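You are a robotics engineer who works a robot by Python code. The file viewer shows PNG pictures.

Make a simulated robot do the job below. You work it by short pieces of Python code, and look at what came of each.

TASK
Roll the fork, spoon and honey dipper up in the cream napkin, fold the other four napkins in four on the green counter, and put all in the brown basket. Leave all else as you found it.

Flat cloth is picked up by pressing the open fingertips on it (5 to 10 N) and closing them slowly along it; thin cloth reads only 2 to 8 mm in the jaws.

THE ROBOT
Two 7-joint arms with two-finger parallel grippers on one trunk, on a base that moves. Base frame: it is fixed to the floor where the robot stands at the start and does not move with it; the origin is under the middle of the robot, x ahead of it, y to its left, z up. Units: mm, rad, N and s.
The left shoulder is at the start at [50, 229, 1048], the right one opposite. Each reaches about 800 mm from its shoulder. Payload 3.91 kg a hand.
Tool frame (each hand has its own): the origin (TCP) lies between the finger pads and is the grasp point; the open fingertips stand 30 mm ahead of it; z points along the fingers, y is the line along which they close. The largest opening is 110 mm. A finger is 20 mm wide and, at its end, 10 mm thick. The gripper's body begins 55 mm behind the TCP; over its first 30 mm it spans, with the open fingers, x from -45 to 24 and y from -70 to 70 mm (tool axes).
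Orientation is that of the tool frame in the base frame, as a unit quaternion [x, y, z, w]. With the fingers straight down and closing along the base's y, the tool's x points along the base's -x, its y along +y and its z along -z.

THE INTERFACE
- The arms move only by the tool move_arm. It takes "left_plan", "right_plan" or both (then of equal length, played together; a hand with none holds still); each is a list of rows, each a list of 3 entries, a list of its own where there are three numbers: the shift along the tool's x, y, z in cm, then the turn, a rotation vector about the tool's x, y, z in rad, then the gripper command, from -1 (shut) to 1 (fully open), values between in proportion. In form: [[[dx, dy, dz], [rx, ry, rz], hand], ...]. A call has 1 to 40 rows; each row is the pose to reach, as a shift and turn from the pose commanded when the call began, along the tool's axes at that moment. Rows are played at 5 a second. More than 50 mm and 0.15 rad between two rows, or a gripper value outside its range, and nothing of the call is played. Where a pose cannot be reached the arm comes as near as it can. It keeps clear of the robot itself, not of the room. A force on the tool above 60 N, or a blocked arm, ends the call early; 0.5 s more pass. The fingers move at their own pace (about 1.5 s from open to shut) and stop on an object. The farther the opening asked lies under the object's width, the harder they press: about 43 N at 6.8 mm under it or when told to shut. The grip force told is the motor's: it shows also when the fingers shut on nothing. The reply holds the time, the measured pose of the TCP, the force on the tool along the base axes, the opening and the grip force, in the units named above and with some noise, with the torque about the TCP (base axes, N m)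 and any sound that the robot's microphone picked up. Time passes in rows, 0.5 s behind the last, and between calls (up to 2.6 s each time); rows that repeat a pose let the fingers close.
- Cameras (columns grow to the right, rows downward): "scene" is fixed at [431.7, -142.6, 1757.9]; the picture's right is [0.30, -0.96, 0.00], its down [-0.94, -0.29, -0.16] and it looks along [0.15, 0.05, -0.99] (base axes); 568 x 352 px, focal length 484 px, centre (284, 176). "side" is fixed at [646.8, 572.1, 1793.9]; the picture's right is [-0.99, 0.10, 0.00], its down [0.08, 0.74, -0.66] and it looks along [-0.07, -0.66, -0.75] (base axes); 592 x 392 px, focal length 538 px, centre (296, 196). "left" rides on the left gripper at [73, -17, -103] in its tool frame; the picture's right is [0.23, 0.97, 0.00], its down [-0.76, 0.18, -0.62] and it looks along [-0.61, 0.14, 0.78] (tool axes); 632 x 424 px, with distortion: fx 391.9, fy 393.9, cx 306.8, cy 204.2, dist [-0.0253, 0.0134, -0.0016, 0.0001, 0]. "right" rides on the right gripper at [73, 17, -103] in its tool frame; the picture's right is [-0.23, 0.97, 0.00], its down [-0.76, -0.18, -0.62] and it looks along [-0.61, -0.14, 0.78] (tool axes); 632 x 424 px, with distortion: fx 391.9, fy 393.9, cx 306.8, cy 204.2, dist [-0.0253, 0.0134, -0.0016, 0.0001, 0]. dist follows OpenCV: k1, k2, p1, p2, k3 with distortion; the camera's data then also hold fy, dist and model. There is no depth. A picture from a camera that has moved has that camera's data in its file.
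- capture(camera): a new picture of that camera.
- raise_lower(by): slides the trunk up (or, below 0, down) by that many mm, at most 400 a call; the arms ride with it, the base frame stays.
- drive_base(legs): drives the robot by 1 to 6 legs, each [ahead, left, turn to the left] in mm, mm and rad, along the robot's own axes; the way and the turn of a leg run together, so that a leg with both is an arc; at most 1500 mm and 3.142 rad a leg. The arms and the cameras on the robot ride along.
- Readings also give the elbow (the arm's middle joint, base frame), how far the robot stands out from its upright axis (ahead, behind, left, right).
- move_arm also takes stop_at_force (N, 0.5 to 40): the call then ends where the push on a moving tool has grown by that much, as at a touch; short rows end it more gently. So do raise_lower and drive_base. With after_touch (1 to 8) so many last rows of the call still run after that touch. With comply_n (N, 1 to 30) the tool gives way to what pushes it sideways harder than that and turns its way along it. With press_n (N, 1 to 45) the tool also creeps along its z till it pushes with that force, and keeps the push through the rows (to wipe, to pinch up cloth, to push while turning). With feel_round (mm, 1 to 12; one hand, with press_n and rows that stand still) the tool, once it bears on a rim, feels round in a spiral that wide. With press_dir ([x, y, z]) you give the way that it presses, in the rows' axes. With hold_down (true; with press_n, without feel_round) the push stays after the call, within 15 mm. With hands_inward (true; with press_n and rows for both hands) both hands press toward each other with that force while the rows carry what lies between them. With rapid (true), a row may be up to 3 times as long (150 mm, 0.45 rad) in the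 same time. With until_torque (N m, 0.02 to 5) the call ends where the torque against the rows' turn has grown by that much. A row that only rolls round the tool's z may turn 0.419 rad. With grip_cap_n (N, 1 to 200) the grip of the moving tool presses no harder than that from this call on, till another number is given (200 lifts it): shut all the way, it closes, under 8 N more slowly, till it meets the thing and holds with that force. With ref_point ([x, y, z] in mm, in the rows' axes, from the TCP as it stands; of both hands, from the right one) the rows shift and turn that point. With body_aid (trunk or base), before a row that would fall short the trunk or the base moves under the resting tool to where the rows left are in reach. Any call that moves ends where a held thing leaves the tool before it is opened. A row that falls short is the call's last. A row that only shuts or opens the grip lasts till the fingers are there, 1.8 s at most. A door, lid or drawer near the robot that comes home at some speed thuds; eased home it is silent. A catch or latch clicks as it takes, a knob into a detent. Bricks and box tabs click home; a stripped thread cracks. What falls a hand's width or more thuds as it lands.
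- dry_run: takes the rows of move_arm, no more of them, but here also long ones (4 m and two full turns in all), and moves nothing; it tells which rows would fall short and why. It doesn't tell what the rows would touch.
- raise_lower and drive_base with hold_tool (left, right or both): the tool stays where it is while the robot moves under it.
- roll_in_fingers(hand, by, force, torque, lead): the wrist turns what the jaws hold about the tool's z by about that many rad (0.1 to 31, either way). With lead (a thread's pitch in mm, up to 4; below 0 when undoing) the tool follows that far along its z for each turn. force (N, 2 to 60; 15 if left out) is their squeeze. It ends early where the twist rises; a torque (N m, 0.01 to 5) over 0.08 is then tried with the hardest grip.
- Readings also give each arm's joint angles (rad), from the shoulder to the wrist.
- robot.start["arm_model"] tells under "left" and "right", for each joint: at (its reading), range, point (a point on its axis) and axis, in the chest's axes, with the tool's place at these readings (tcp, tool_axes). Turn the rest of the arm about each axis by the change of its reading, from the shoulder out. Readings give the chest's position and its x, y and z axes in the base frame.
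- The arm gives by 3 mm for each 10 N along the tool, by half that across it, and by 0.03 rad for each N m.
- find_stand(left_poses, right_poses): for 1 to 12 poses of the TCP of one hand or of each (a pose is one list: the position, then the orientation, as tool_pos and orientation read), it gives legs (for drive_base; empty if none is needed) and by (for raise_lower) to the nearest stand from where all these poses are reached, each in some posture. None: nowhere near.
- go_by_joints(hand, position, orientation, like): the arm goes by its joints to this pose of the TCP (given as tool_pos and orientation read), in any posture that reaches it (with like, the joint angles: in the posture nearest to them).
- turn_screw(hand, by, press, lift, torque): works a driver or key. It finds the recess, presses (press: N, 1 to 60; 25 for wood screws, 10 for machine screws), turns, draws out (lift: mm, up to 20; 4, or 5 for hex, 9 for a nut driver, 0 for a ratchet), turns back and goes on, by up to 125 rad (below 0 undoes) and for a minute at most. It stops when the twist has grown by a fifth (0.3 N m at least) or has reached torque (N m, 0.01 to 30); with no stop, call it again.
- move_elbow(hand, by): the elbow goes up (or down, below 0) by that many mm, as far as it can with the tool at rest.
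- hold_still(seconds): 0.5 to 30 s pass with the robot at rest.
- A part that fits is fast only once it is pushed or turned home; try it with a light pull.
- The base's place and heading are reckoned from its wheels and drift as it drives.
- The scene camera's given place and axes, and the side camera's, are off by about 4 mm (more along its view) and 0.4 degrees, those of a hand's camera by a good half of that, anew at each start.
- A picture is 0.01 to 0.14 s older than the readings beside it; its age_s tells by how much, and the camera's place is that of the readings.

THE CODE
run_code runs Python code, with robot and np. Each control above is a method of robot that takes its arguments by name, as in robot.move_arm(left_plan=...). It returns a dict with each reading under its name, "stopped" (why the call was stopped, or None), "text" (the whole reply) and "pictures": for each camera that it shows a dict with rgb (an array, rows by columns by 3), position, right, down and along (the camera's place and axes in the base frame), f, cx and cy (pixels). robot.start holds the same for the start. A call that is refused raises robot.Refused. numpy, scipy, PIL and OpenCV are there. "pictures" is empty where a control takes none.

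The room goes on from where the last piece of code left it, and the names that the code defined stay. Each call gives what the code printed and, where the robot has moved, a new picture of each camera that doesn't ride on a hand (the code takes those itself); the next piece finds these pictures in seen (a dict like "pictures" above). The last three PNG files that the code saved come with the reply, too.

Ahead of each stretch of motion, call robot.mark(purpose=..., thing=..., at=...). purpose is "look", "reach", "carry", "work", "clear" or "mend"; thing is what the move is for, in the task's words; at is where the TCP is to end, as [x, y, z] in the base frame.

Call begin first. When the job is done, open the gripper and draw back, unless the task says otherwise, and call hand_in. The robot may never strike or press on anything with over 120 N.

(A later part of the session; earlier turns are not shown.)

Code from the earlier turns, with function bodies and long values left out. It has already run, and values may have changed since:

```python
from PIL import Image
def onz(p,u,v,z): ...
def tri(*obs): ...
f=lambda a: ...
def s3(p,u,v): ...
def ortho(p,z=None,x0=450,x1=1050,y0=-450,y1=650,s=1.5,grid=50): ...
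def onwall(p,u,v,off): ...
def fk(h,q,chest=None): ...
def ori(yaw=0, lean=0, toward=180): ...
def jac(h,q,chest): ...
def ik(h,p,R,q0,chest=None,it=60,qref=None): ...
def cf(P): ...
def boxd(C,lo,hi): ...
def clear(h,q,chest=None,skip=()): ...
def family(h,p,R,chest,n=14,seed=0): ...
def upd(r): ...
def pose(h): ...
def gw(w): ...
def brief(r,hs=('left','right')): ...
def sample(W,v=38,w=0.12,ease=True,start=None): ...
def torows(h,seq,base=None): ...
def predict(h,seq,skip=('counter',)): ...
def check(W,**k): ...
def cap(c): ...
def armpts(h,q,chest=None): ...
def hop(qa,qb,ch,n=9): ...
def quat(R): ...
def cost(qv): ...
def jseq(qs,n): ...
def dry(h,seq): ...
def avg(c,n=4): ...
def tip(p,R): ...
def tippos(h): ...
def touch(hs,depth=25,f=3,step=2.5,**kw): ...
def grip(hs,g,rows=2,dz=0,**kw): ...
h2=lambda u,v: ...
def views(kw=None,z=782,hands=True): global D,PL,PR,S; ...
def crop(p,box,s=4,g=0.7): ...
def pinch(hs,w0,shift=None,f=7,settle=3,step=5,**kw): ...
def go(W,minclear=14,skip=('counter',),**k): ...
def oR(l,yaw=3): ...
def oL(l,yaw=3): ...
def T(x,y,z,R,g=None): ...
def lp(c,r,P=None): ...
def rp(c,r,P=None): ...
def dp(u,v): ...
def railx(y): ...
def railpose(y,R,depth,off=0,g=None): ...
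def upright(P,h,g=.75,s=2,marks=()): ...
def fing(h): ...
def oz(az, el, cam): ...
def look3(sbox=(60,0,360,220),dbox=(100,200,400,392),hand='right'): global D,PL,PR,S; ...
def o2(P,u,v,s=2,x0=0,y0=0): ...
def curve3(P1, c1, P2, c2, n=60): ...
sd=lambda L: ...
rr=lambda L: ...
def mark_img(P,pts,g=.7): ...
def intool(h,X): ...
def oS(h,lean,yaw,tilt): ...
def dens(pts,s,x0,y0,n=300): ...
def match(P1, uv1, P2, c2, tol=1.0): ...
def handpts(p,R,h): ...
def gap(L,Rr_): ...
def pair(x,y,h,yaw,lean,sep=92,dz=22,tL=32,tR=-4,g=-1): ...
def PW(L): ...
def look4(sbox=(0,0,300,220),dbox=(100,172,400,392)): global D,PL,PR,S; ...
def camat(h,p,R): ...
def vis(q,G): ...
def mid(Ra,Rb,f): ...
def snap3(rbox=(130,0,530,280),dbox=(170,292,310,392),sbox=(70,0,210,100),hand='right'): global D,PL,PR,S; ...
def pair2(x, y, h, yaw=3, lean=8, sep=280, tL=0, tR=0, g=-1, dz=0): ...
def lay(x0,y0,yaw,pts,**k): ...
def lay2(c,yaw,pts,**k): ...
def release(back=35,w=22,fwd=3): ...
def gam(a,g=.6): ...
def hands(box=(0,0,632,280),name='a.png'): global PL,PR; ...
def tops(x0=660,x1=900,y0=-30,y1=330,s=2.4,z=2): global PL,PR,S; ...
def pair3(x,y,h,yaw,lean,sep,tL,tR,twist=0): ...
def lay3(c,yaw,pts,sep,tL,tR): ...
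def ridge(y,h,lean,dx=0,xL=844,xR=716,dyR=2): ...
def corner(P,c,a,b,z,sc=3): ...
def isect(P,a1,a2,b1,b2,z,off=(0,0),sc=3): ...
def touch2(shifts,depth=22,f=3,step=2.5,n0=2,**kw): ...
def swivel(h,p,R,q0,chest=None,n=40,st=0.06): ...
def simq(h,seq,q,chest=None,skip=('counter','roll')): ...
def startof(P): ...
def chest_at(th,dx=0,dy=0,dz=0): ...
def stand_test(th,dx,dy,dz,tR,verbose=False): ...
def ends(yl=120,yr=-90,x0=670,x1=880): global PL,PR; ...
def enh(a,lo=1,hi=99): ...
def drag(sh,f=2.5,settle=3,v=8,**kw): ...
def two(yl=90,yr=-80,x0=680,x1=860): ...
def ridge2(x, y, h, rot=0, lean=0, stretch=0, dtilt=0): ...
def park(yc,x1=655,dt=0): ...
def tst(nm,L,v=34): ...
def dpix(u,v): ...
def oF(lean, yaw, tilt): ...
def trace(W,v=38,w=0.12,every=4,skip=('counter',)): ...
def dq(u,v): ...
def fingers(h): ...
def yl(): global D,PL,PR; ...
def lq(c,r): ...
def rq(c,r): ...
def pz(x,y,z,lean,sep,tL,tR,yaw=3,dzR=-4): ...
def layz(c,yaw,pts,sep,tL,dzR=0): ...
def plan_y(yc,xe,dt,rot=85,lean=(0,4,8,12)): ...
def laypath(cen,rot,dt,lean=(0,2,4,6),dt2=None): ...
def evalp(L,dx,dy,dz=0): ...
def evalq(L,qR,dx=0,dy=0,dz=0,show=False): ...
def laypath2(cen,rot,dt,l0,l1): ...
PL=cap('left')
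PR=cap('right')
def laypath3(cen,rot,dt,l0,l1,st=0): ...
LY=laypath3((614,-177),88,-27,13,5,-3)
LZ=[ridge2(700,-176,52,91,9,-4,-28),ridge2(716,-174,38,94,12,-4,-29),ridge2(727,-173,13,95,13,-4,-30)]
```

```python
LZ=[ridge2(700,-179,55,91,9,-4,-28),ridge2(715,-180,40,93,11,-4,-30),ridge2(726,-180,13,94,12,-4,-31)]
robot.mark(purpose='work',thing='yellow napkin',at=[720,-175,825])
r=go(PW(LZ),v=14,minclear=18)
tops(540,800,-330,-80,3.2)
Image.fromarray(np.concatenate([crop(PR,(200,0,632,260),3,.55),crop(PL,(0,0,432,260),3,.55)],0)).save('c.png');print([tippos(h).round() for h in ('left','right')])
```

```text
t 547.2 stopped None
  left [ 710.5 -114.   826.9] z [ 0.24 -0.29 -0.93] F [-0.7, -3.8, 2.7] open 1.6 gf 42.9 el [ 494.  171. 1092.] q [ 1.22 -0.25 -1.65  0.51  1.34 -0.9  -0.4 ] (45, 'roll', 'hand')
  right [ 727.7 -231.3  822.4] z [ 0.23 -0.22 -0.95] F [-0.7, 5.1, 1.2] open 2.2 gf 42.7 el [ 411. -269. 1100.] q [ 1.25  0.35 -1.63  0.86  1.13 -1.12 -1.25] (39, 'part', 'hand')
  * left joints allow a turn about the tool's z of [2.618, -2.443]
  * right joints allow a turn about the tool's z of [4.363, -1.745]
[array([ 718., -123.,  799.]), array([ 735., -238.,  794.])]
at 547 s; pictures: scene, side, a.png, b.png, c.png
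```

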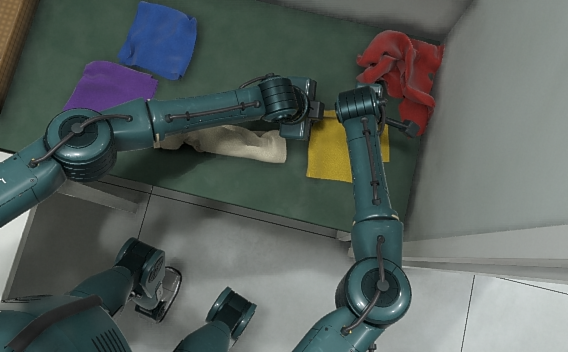

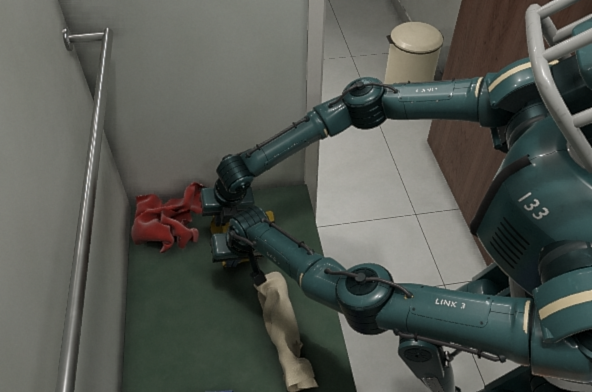

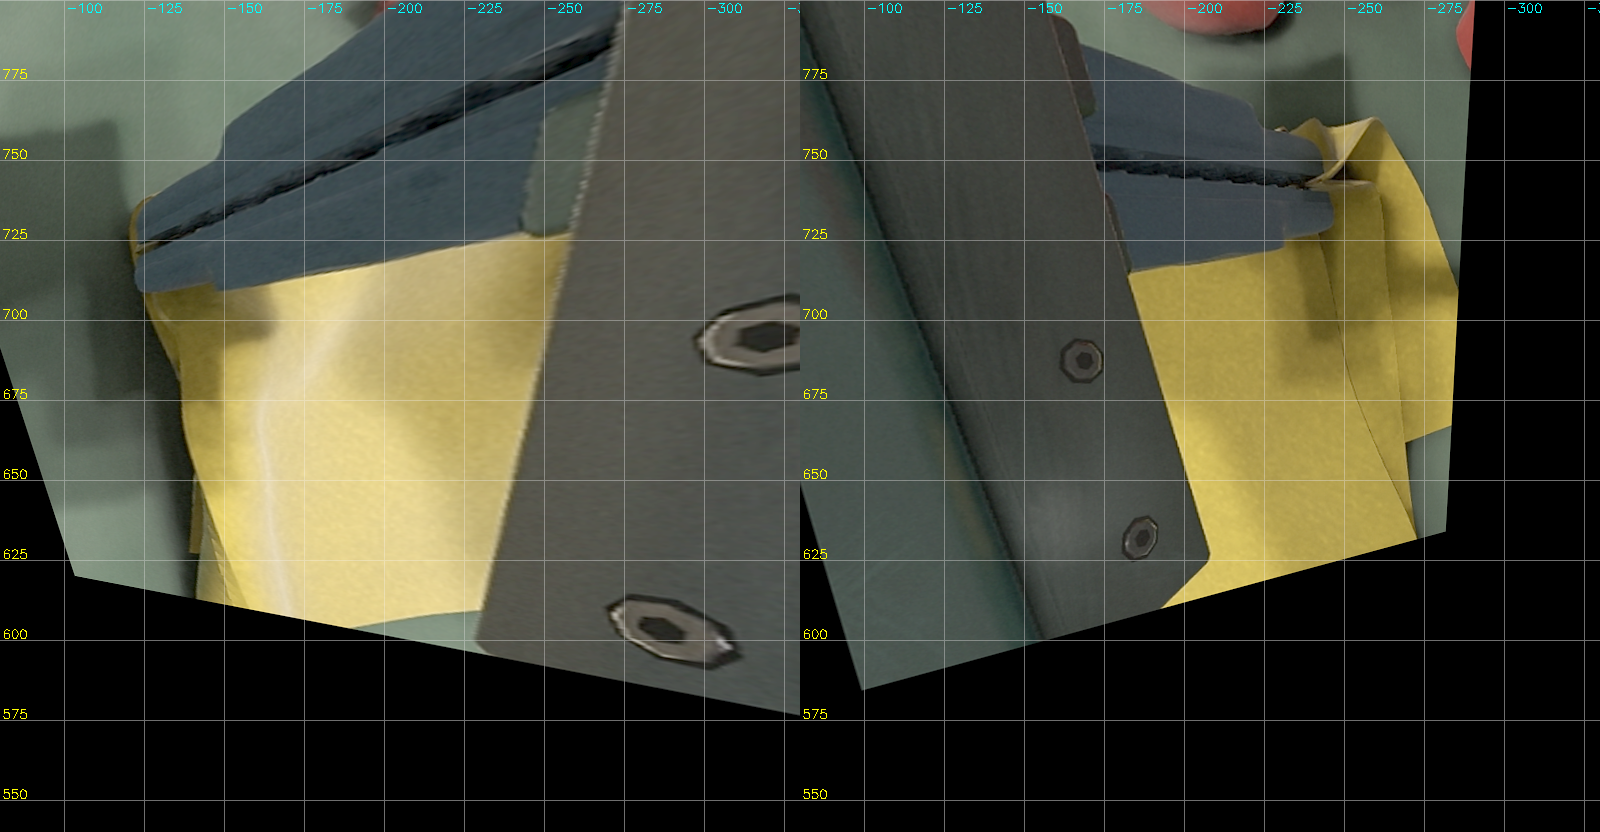

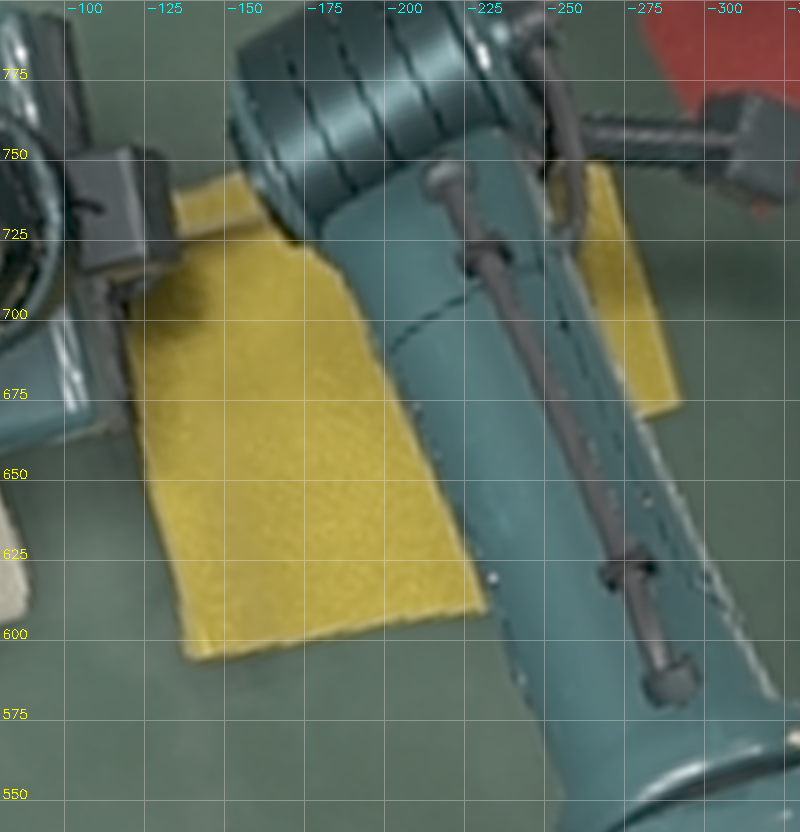

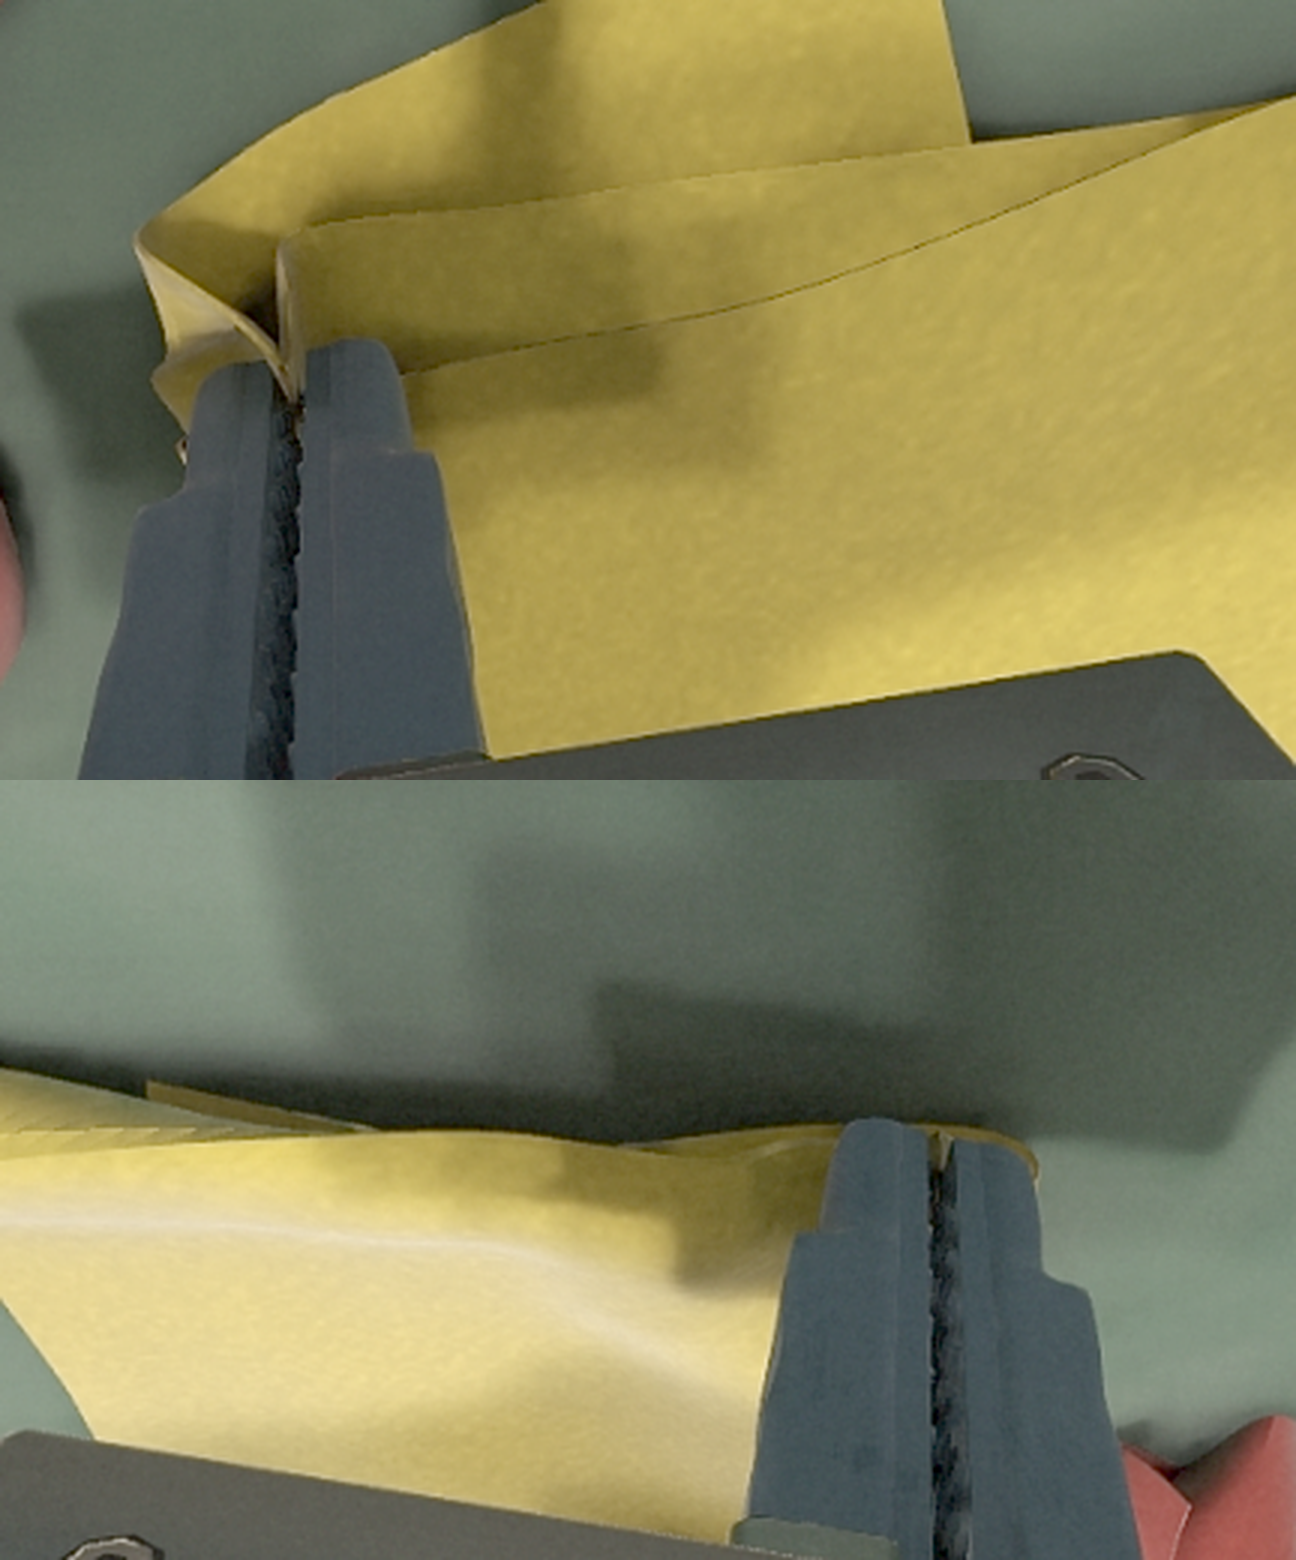

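```python
LU=[ridge2(724,-180,60,93,18,-4,-29),ridge2(720,-180,120,91,30,-4,-26),ridge2(716,-181,168,90,42,-4,-22)]
LD=[ridge2(708,-181,126,90,42,-4,-22),ridge2(670,-181,108,90,42,-4,-22),ridge2(635,-181,88,90,40,-4,-22),ridge2(592,-181,55,90,36,-4,-22),ridge2(552,-181,15,90,30,-4,-20)]
trace(PW(LU+LD),v=30,every=2)
```

```text
left 1 0 [ 1.32 -0.17 -1.72  0.76  1.24 -0.96 -0.19] [ 513.  192. 1118.] (80, 'roll', 'hand')
    left 3 0 [ 1.47 -0.14 -1.81  1.01  1.08 -1.06  0.04] [ 526.  201. 1159.] (122, 'roll', 'hand')
    left 5 0 [ 1.58 -0.17 -1.87  1.14  0.95 -1.2   0.21] [ 523.  190. 1193.] (154, 'roll', 'hand')
    left 7 0 [ 1.51 -0.2  -1.94  1.14  0.86 -1.18  0.31] [ 519.  184. 1168.] (107, 'roll', 'hand')
    left 9 0 [ 1.47 -0.21 -1.97  1.28  0.82 -1.26  0.45] [ 516.  181. 1158.] (108, 'roll', 'hand')
    left 11 0 [ 1.41 -0.23 -1.99  1.34  0.81 -1.28  0.54] [ 510.  176. 1139.] (113, 'roll', 'hand')
    left 13 0 [ 1.33 -0.27 -2.    1.31  0.84 -1.28  0.55] [ 500.  168. 1116.] (105, 'roll', 'hand')
    left 14 0 [ 1.31 -0.27 -2.    1.3   0.85 -1.27  0.56] [ 497.  166. 1111.] (99, 'roll', 'hand')
  worst (56, 'roll', 'hand', 0)
    right 1 0 [ 1.31  0.49 -1.61  1.11  1.1  -1.13 -1.13] [ 394. -306. 1120.] (35, 'part', 'hand')
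    right 3 0 [ 1.35  0.67 -1.58  1.42  1.   -1.06 -0.95] [ 359. -351. 1139.] (22, 'frame', 'fore')
    right 5 0 [ 1.35  0.84 -1.53  1.64  0.88 -0.94 -0.82] [ 321. -384. 1148.] (18, 'part', 'hand')
    right 7 0 [ 1.26  0.86 -1.55  1.66  0.75 -0.86 -0.74] [ 310. -386. 1128.] (19, 'part', 'hand')
    right 9 0 [ 1.18  0.97 -1.57  1.84  0.64 -0.88 -0.63] [ 276. -403. 1123.] (22, 'part', 'hand')
    right 11 0 [ 1.12  1.03 -1.61  1.93  0.59 -0.9  -0.58] [ 254. -410. 1117.] (25, 'frame', 'hand')
    right 13 0 [ 1.07  1.06 -1.65  1.94  0.61 -0.87 -0.6 ] [ 243. -413. 1113.] (23, 'frame', 'hand')
    right 14 0 [ 1.06  1.07 -1.66  1.94  0.62 -0.86 -0.61] [ 241. -413. 1112.] (23, 'frame', 'hand')
  worst (18, 'part', 'hand', 5)
every row is in reach
gap 29.1
at 547 s; pictures: scene, side
```

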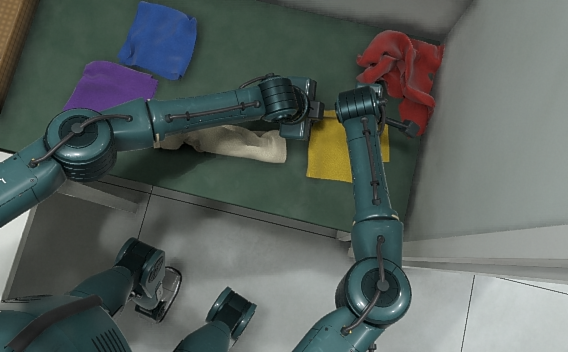

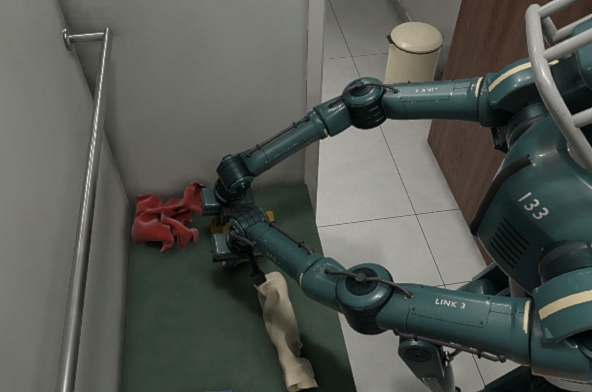

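```python
robot.mark(purpose='mend',thing='yellow napkin',at=[695,-175,970])
LU=[ridge2(722,-179,60,93,18,-4,-29),ridge2(716,-178,120,91,30,-4,-28),ridge2(712,-178,165,90,42,-4,-26)]
r=go(PW(LU),v=24,minclear=18)
r=upd(robot.hold_still(seconds=0.5))
PL=cap('left');PR=cap('right');S=avg('scene',2);D=avg('side',2)
Image.fromarray(np.concatenate([gam(PL['rgb']),gam(PR['rgb'])],1)).save('a.png')
Image.fromarray(np.concatenate([crop(D,(150,130,350,330),4,.7),crop(S,(260,20,460,220),4,.7)],1)).save('b.png')
```

```text
t 549.3 stopped None
  left [ 688.3 -113.4  969.3] z [ 0.67 -0.18 -0.72] F [-1.4, -1.5, -0.1] open 1.6 gf 43.0 el [ 530.  206. 1198.] q [ 1.61 -0.12 -1.92  1.24  0.91 -1.13  0.28] (146, 'roll', 'hand')
  right [ 695.6 -232.6  966.7] z [ 0.67 -0.12 -0.74] F [0.5, 4.6, 0.1] open 2.2 gf 42.8 el [ 325. -381. 1148.] q [ 1.36  0.82 -1.56  1.69  0.77 -1.01 -0.7 ] (29, 'frame', 'fore')
  * left joints allow a turn about the tool's z of [2.967, -2.443]
  * right joints allow a turn about the tool's z of [5.061, -2.793]
at 551 s; pictures: scene, side, a.png, b.png
```

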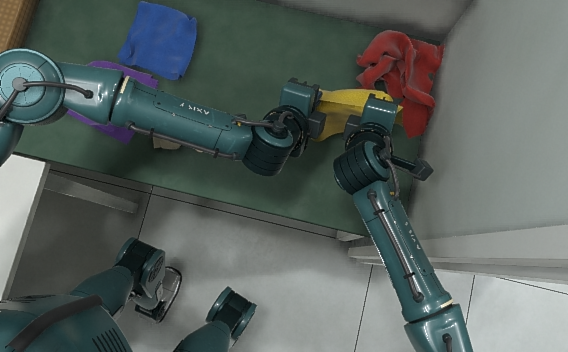

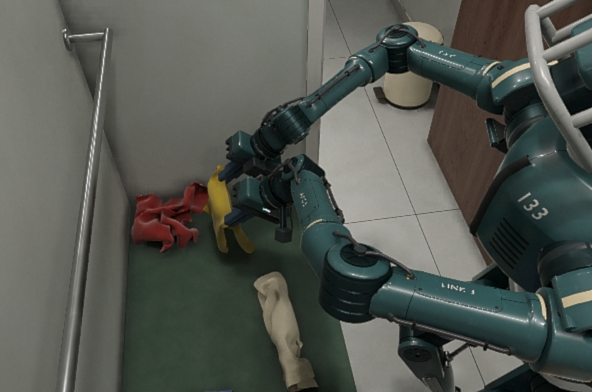

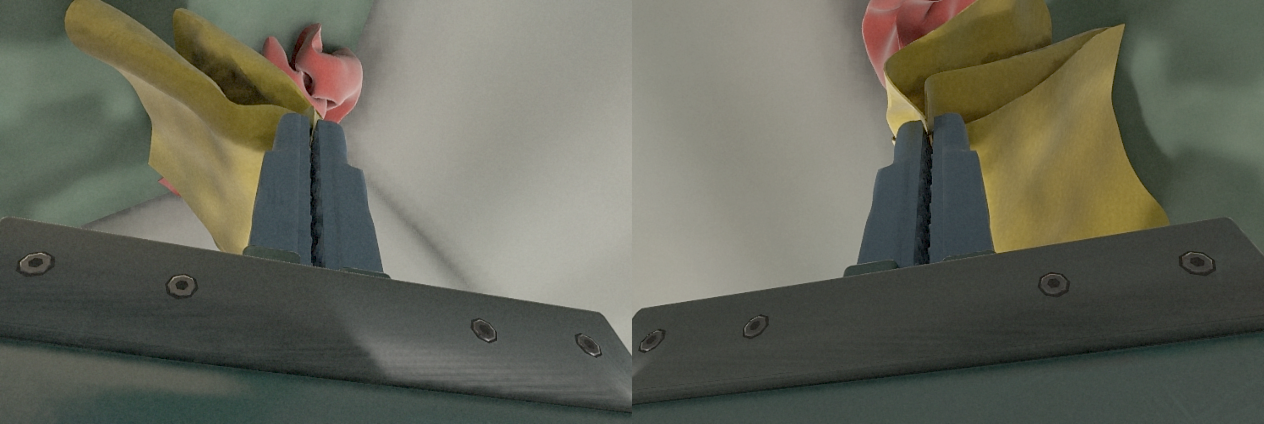

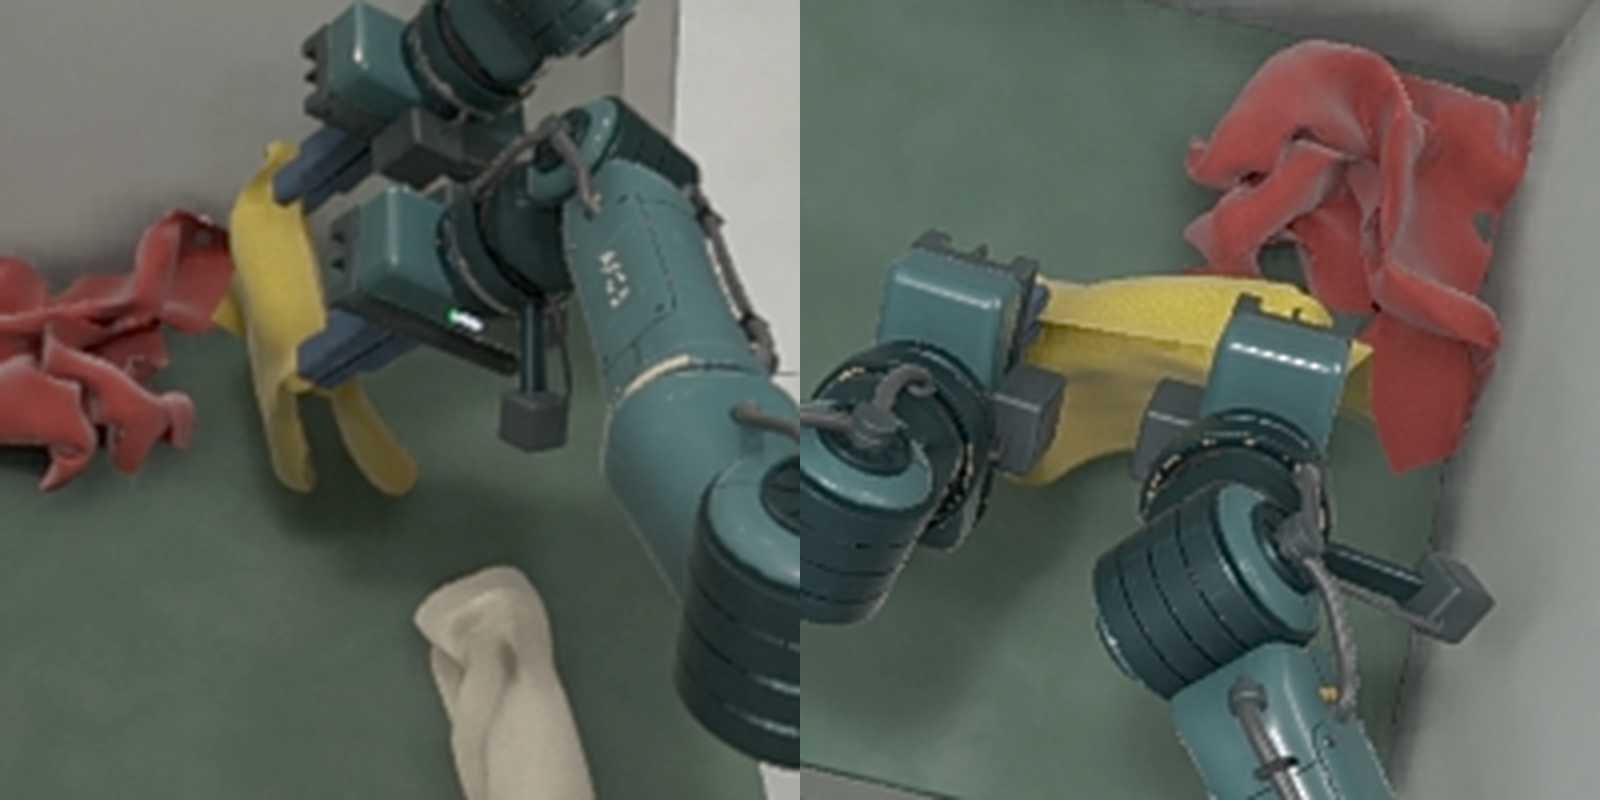

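```python
print('long tube',tri((PL,74,12),(D,250,252.5)),tri((PL,74,12),(S,318.7,141)))
print('short tube',tri((PL,182,12),(D,225.7,252.5)))
print('long corner',tri((PL,149,163),(PR,493,25)))
print('short corner', tri((D,204,211),(PR,415,0)))
print([tippos(h).round() for h in ('left','right')])
Image.fromarray(np.concatenate([crop(PR,(200,0,632,260),3,.55),crop(PL,(0,0,432,260),3,.55)],0)).save('c.png')
```

```text
long tube (array([ 676.5, -149.8,  793. ]), [0.2, 0.2]) (array([ 669.7, -142.9,  805.3]), [3.3, 3.3])
short tube (array([ 730. , -143. ,  810.8]), [0.5, 0.5])
long corner (array([ 701.7, -253.1,  818. ]), [4.4, 4.4])
short corner (array([ 768.5, -269.7,  797.9]), [14.0, 14.0])
[array([ 709., -119.,  948.]), array([ 716., -236.,  944.])]
at 551 s; pictures: c.png
```

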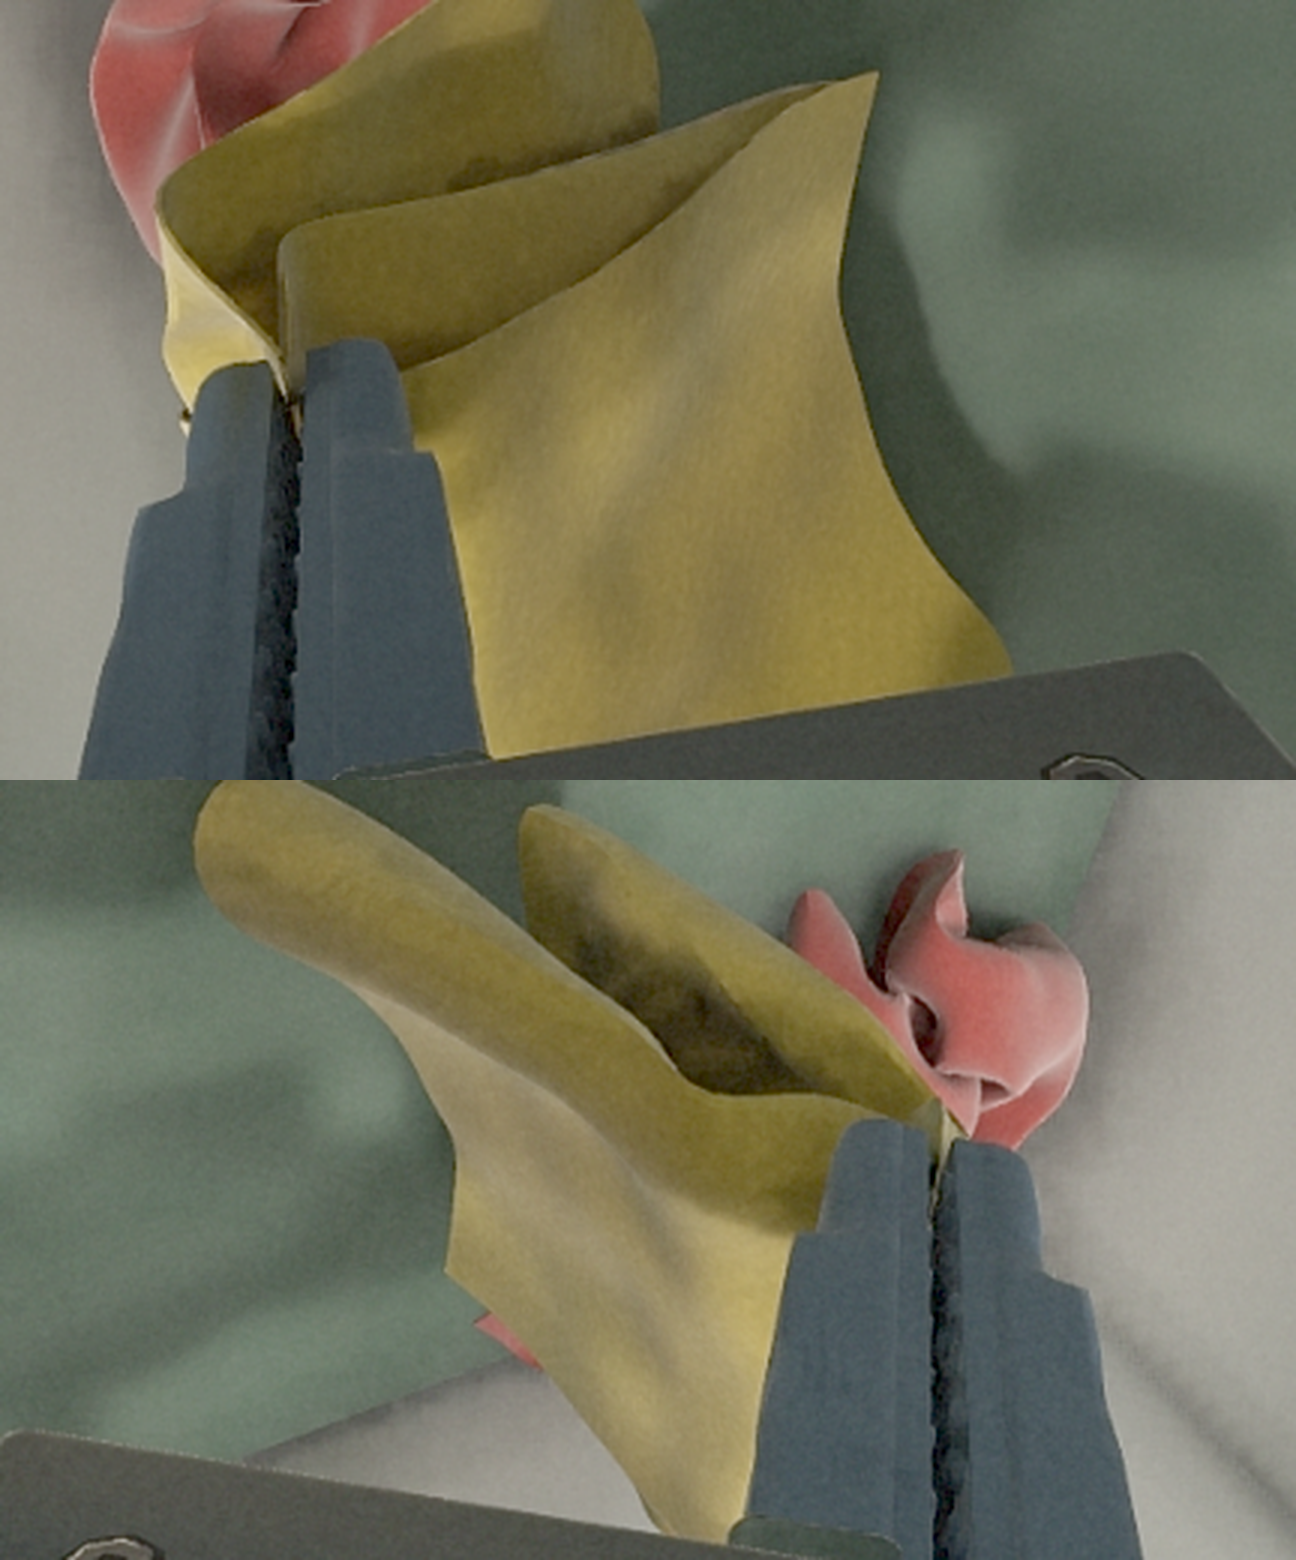

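```python
def rg(x,y,hL,hR,rot,lean,dt,st=-4):
    a,b=ridge2(x,y,hL,rot,lean,st,dt);return a,(b[0]+[0,0,hR-hL],b[1],b[2])
LD1=[rg(738,-178,162,150,90,44,-27),rg(738,-178,138,117,90,45,-27,-5),rg(692,-180,131,111,90,45,-27,-5),rg(656,-181,113,98,90,45,-27,-5)]
LD2=[rg(625,-182,88,78,90,43,-27),rg(590,-183,53,49,90,39,-27),rg(562,-183,16,16,90,33,-26)]
trace(PW(LD1+LD2),v=20,every=5)
robot.mark(purpose='mend',thing='yellow napkin',at=[640,-175,915])
r=go(PW(LD1),v=18,minclear=18)
PL=cap('left');PR=cap('right');S=avg('scene',2);D=avg('side',2)
Image.fromarray(np.concatenate([gam(PL['rgb']),gam(PR['rgb'])],1)).save('a.png')
Image.fromarray(np.concatenate([crop(D,(150,130,350,330),4,.7),crop(S,(260,20,460,220),4,.7)],1)).save('b.png')
```

```text
left 4 0 [ 1.55 -0.14 -1.97  1.2   0.8  -1.08  0.34] [ 528.  201. 1179.] (112, 'roll', 'hand')
    left 9 0 [ 1.49 -0.18 -2.02  1.4   0.71 -1.23  0.57] [ 521.  189. 1160.] (110, 'roll', 'hand')
    left 14 0 [ 1.34 -0.23 -2.04  1.38  0.73 -1.21  0.64] [ 507.  179. 1117.] (101, 'roll', 'hand')
    left 15 0 [ 1.33 -0.23 -2.05  1.38  0.73 -1.2   0.63] [ 506.  179. 1114.] (96, 'roll', 'hand')
  worst (96, 'roll', 'hand', 15)
    right 4 0 [ 1.25  0.78 -1.58  1.61  0.59 -0.9  -0.6 ] [ 329. -372. 1121.] (32, 'frame', 'fore')
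    right 9 0 [ 1.14  0.97 -1.62  1.91  0.42 -0.96 -0.44] [ 272. -403. 1114.] (35, 'frame', 'hand')
    right 14 0 [ 1.07  1.02 -1.69  1.95  0.45 -0.97 -0.46] [ 254. -407. 1105.] (35, 'frame', 'hand')
    right 15 0 [ 1.06  1.02 -1.69  1.95  0.45 -0.97 -0.46] [ 254. -407. 1105.] (35, 'frame', 'hand')
  worst (27, 'frame', 'fore', 0)
every row is in reach
gap 28.2
t 553.1 stopped None
  left [ 630.5 -117.8  919.4] z [ 0.7  -0.2  -0.69] F [-1.0, -1.6, -0.5] open 1.6 gf 42.6 el [ 524.  194. 1171.] q [ 1.52 -0.16 -2.    1.37  0.73 -1.21  0.52] (108, 'roll', 'hand')
  right [ 640.5 -233.3  900.4] z [ 0.7  -0.12 -0.7 ] F [0.3, 5.2, 1.0] open 2.2 gf 43.2 el [ 287. -397. 1117.] q [ 1.18  0.93 -1.6   1.85  0.45 -0.95 -0.48] (35, 'part', 'hand')
  * left joints allow a turn about the tool's z of [2.967, -2.269]
  * right joints allow a turn about the tool's z of [4.887, -3.142]
at 553 s; pictures: scene, side, a.png, b.png
```

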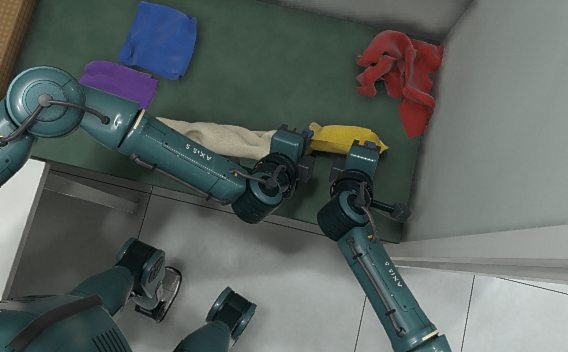

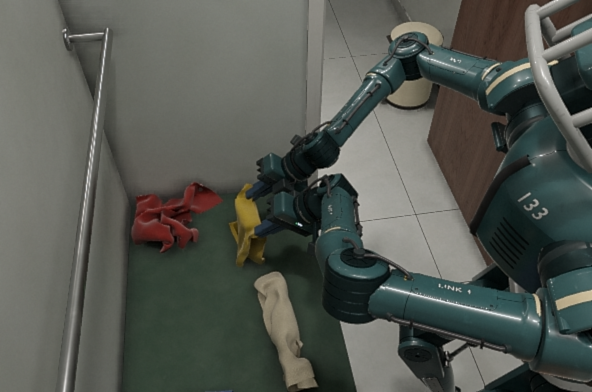

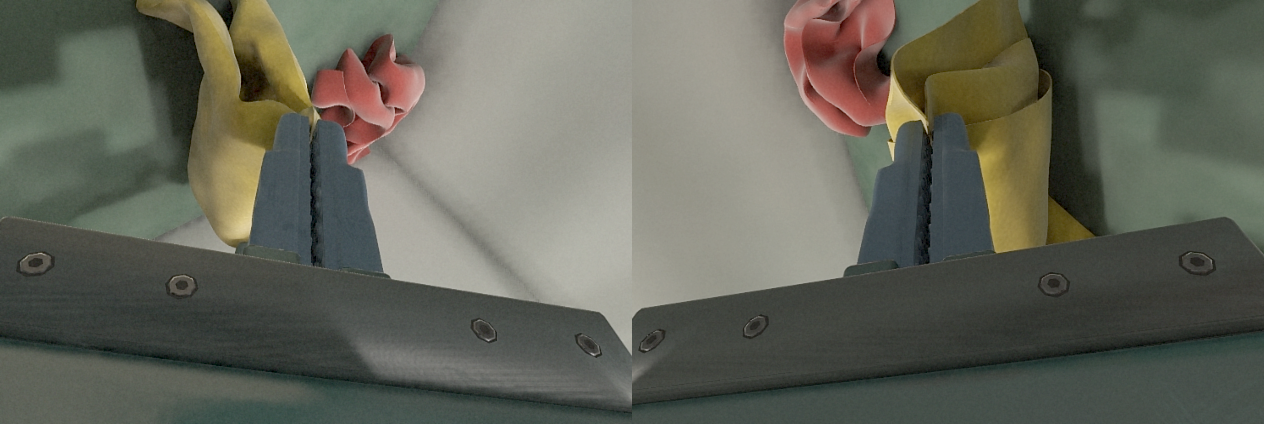

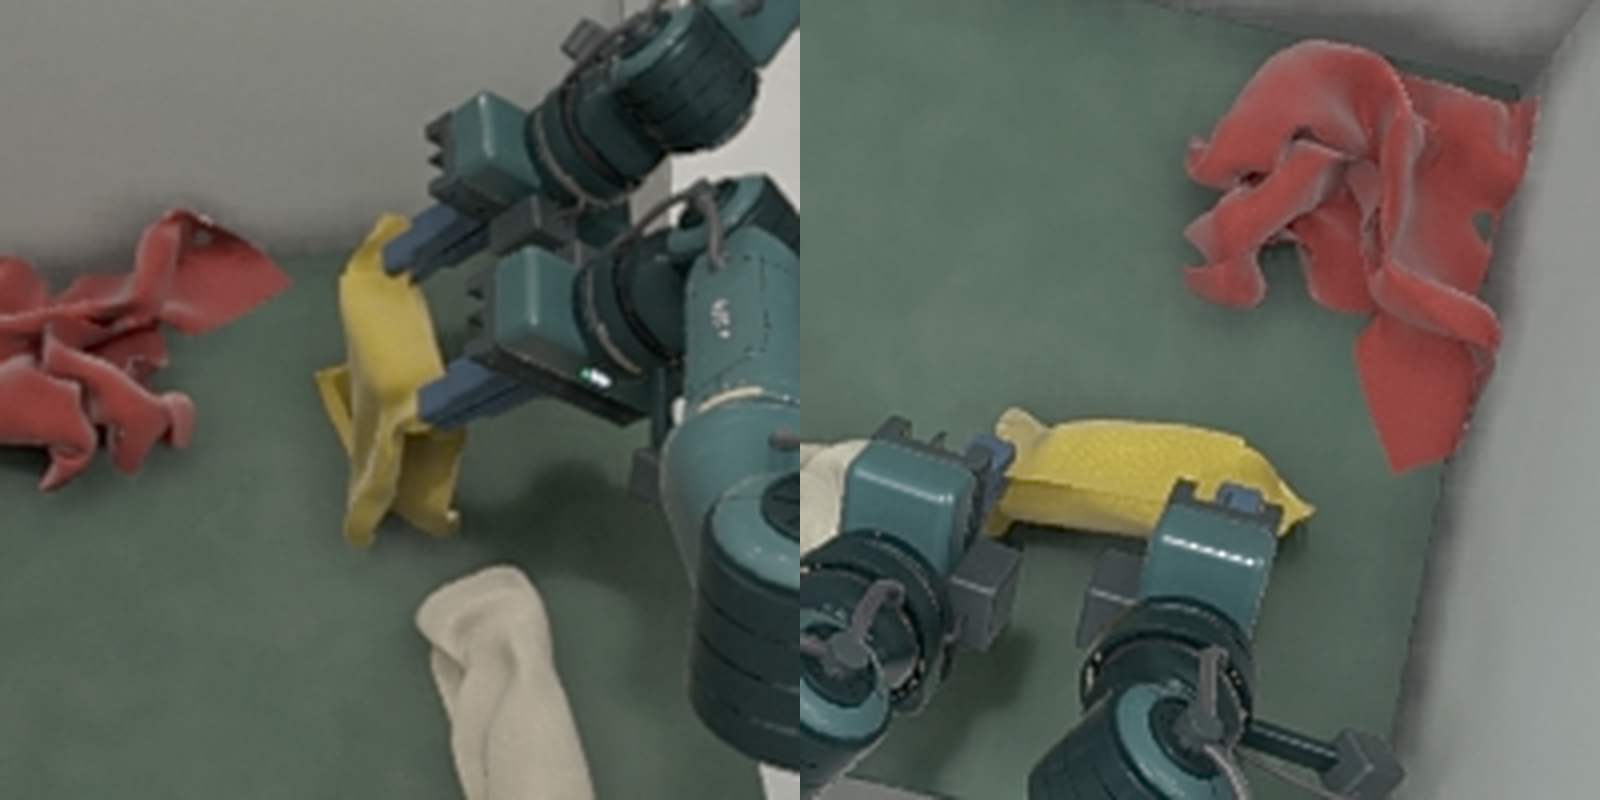

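```python
PL=avg('left',3);D=avg('side',5)
Image.fromarray(np.concatenate([crop(PL,(100,0,380,260),4,.55),crop(D,(220,170,285,274),10,.55)],1)).save('c.png')
print('long tube',tri((PL,143,5),(D,264,261)),onz(D,264,262,780).round(),onz(D,240,266,785).round(),onz(D,229,223,782).round())
print([tippos(h).round() for h in ('left','right')])
```

```text
long tube (array([ 646.5, -135.8,  776.7]), [1.2, 1.2]) [ 646. -129.  780.] [ 701. -121.  785.] [ 723. -250.  782.]
[array([ 651., -124.,  899.]), array([ 662., -237.,  879.])]
at 553 s; pictures: c.png
```

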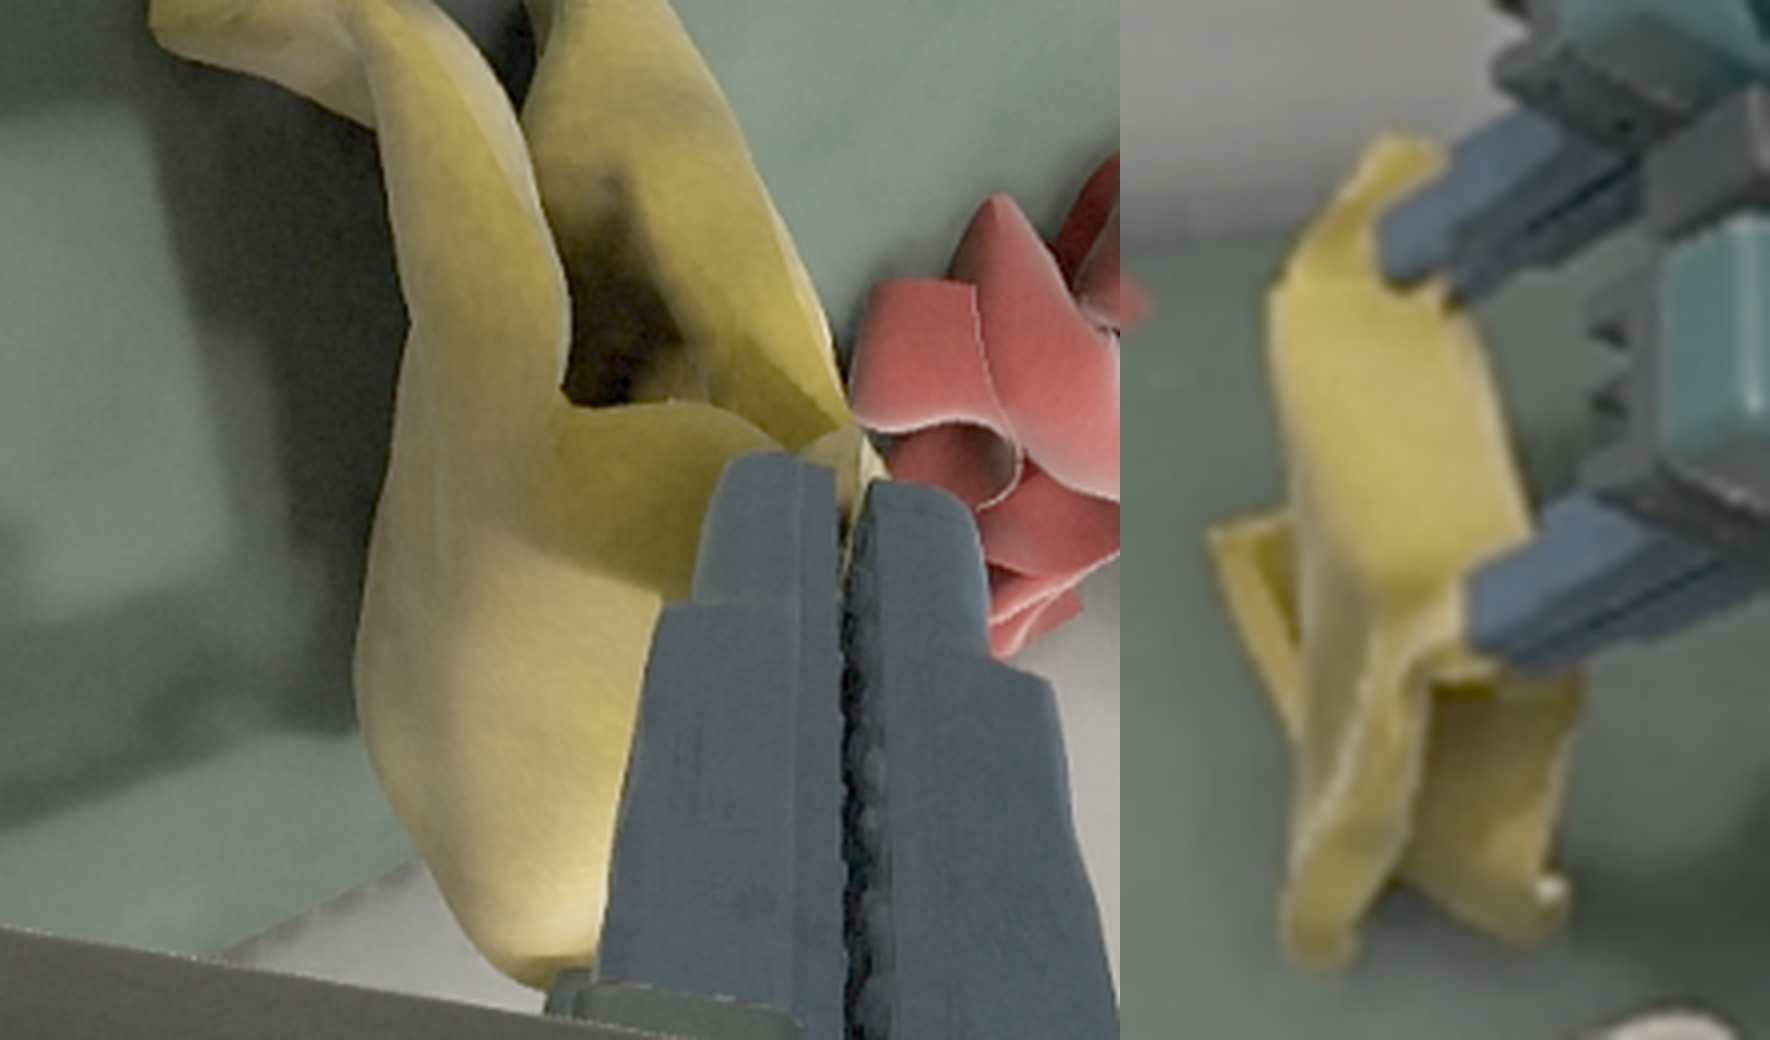

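```python
LD2=[rg(622,-182,100,88,90,44,-27),rg(585,-183,66,58,91,42,-27),rg(556,-183,28,26,91,38,-26),rg(549,-183,15,15,91,36,-26)]
robot.mark(purpose='work',thing='yellow napkin',at=[530,-178,820])
r=go(PW(LD2),v=22,minclear=18)
views(dict(x0=470,x1=780,y0=-340,y1=-40,s=2.8,grid=25))
```

```text
t 555.6 stopped None
  left [ 526.  -120.2  823.6] z [ 0.59 -0.18 -0.79] F [-0.6, -2.1, 0.8] open 1.6 gf 42.7 el [ 498.  174. 1099.] q [ 1.27 -0.25 -2.03  1.39  0.64 -1.3   0.67] (104, 'roll', 'hand')
  right [ 537.1 -236.9  819.3] z [ 0.59 -0.11 -0.8 ] F [0.6, 4.8, 0.8] open 2.2 gf 43.3 el [ 236. -412. 1102.] q [ 0.99  1.06 -1.67  2.    0.32 -0.93 -0.4 ] (36, 'frame', 'hand')
  * left joints allow a turn about the tool's z of [2.967, -2.443]
  * right joints allow a turn about the tool's z of [4.887, -3.142]
at 556 s; pictures: scene, side, a.png, b.png
```

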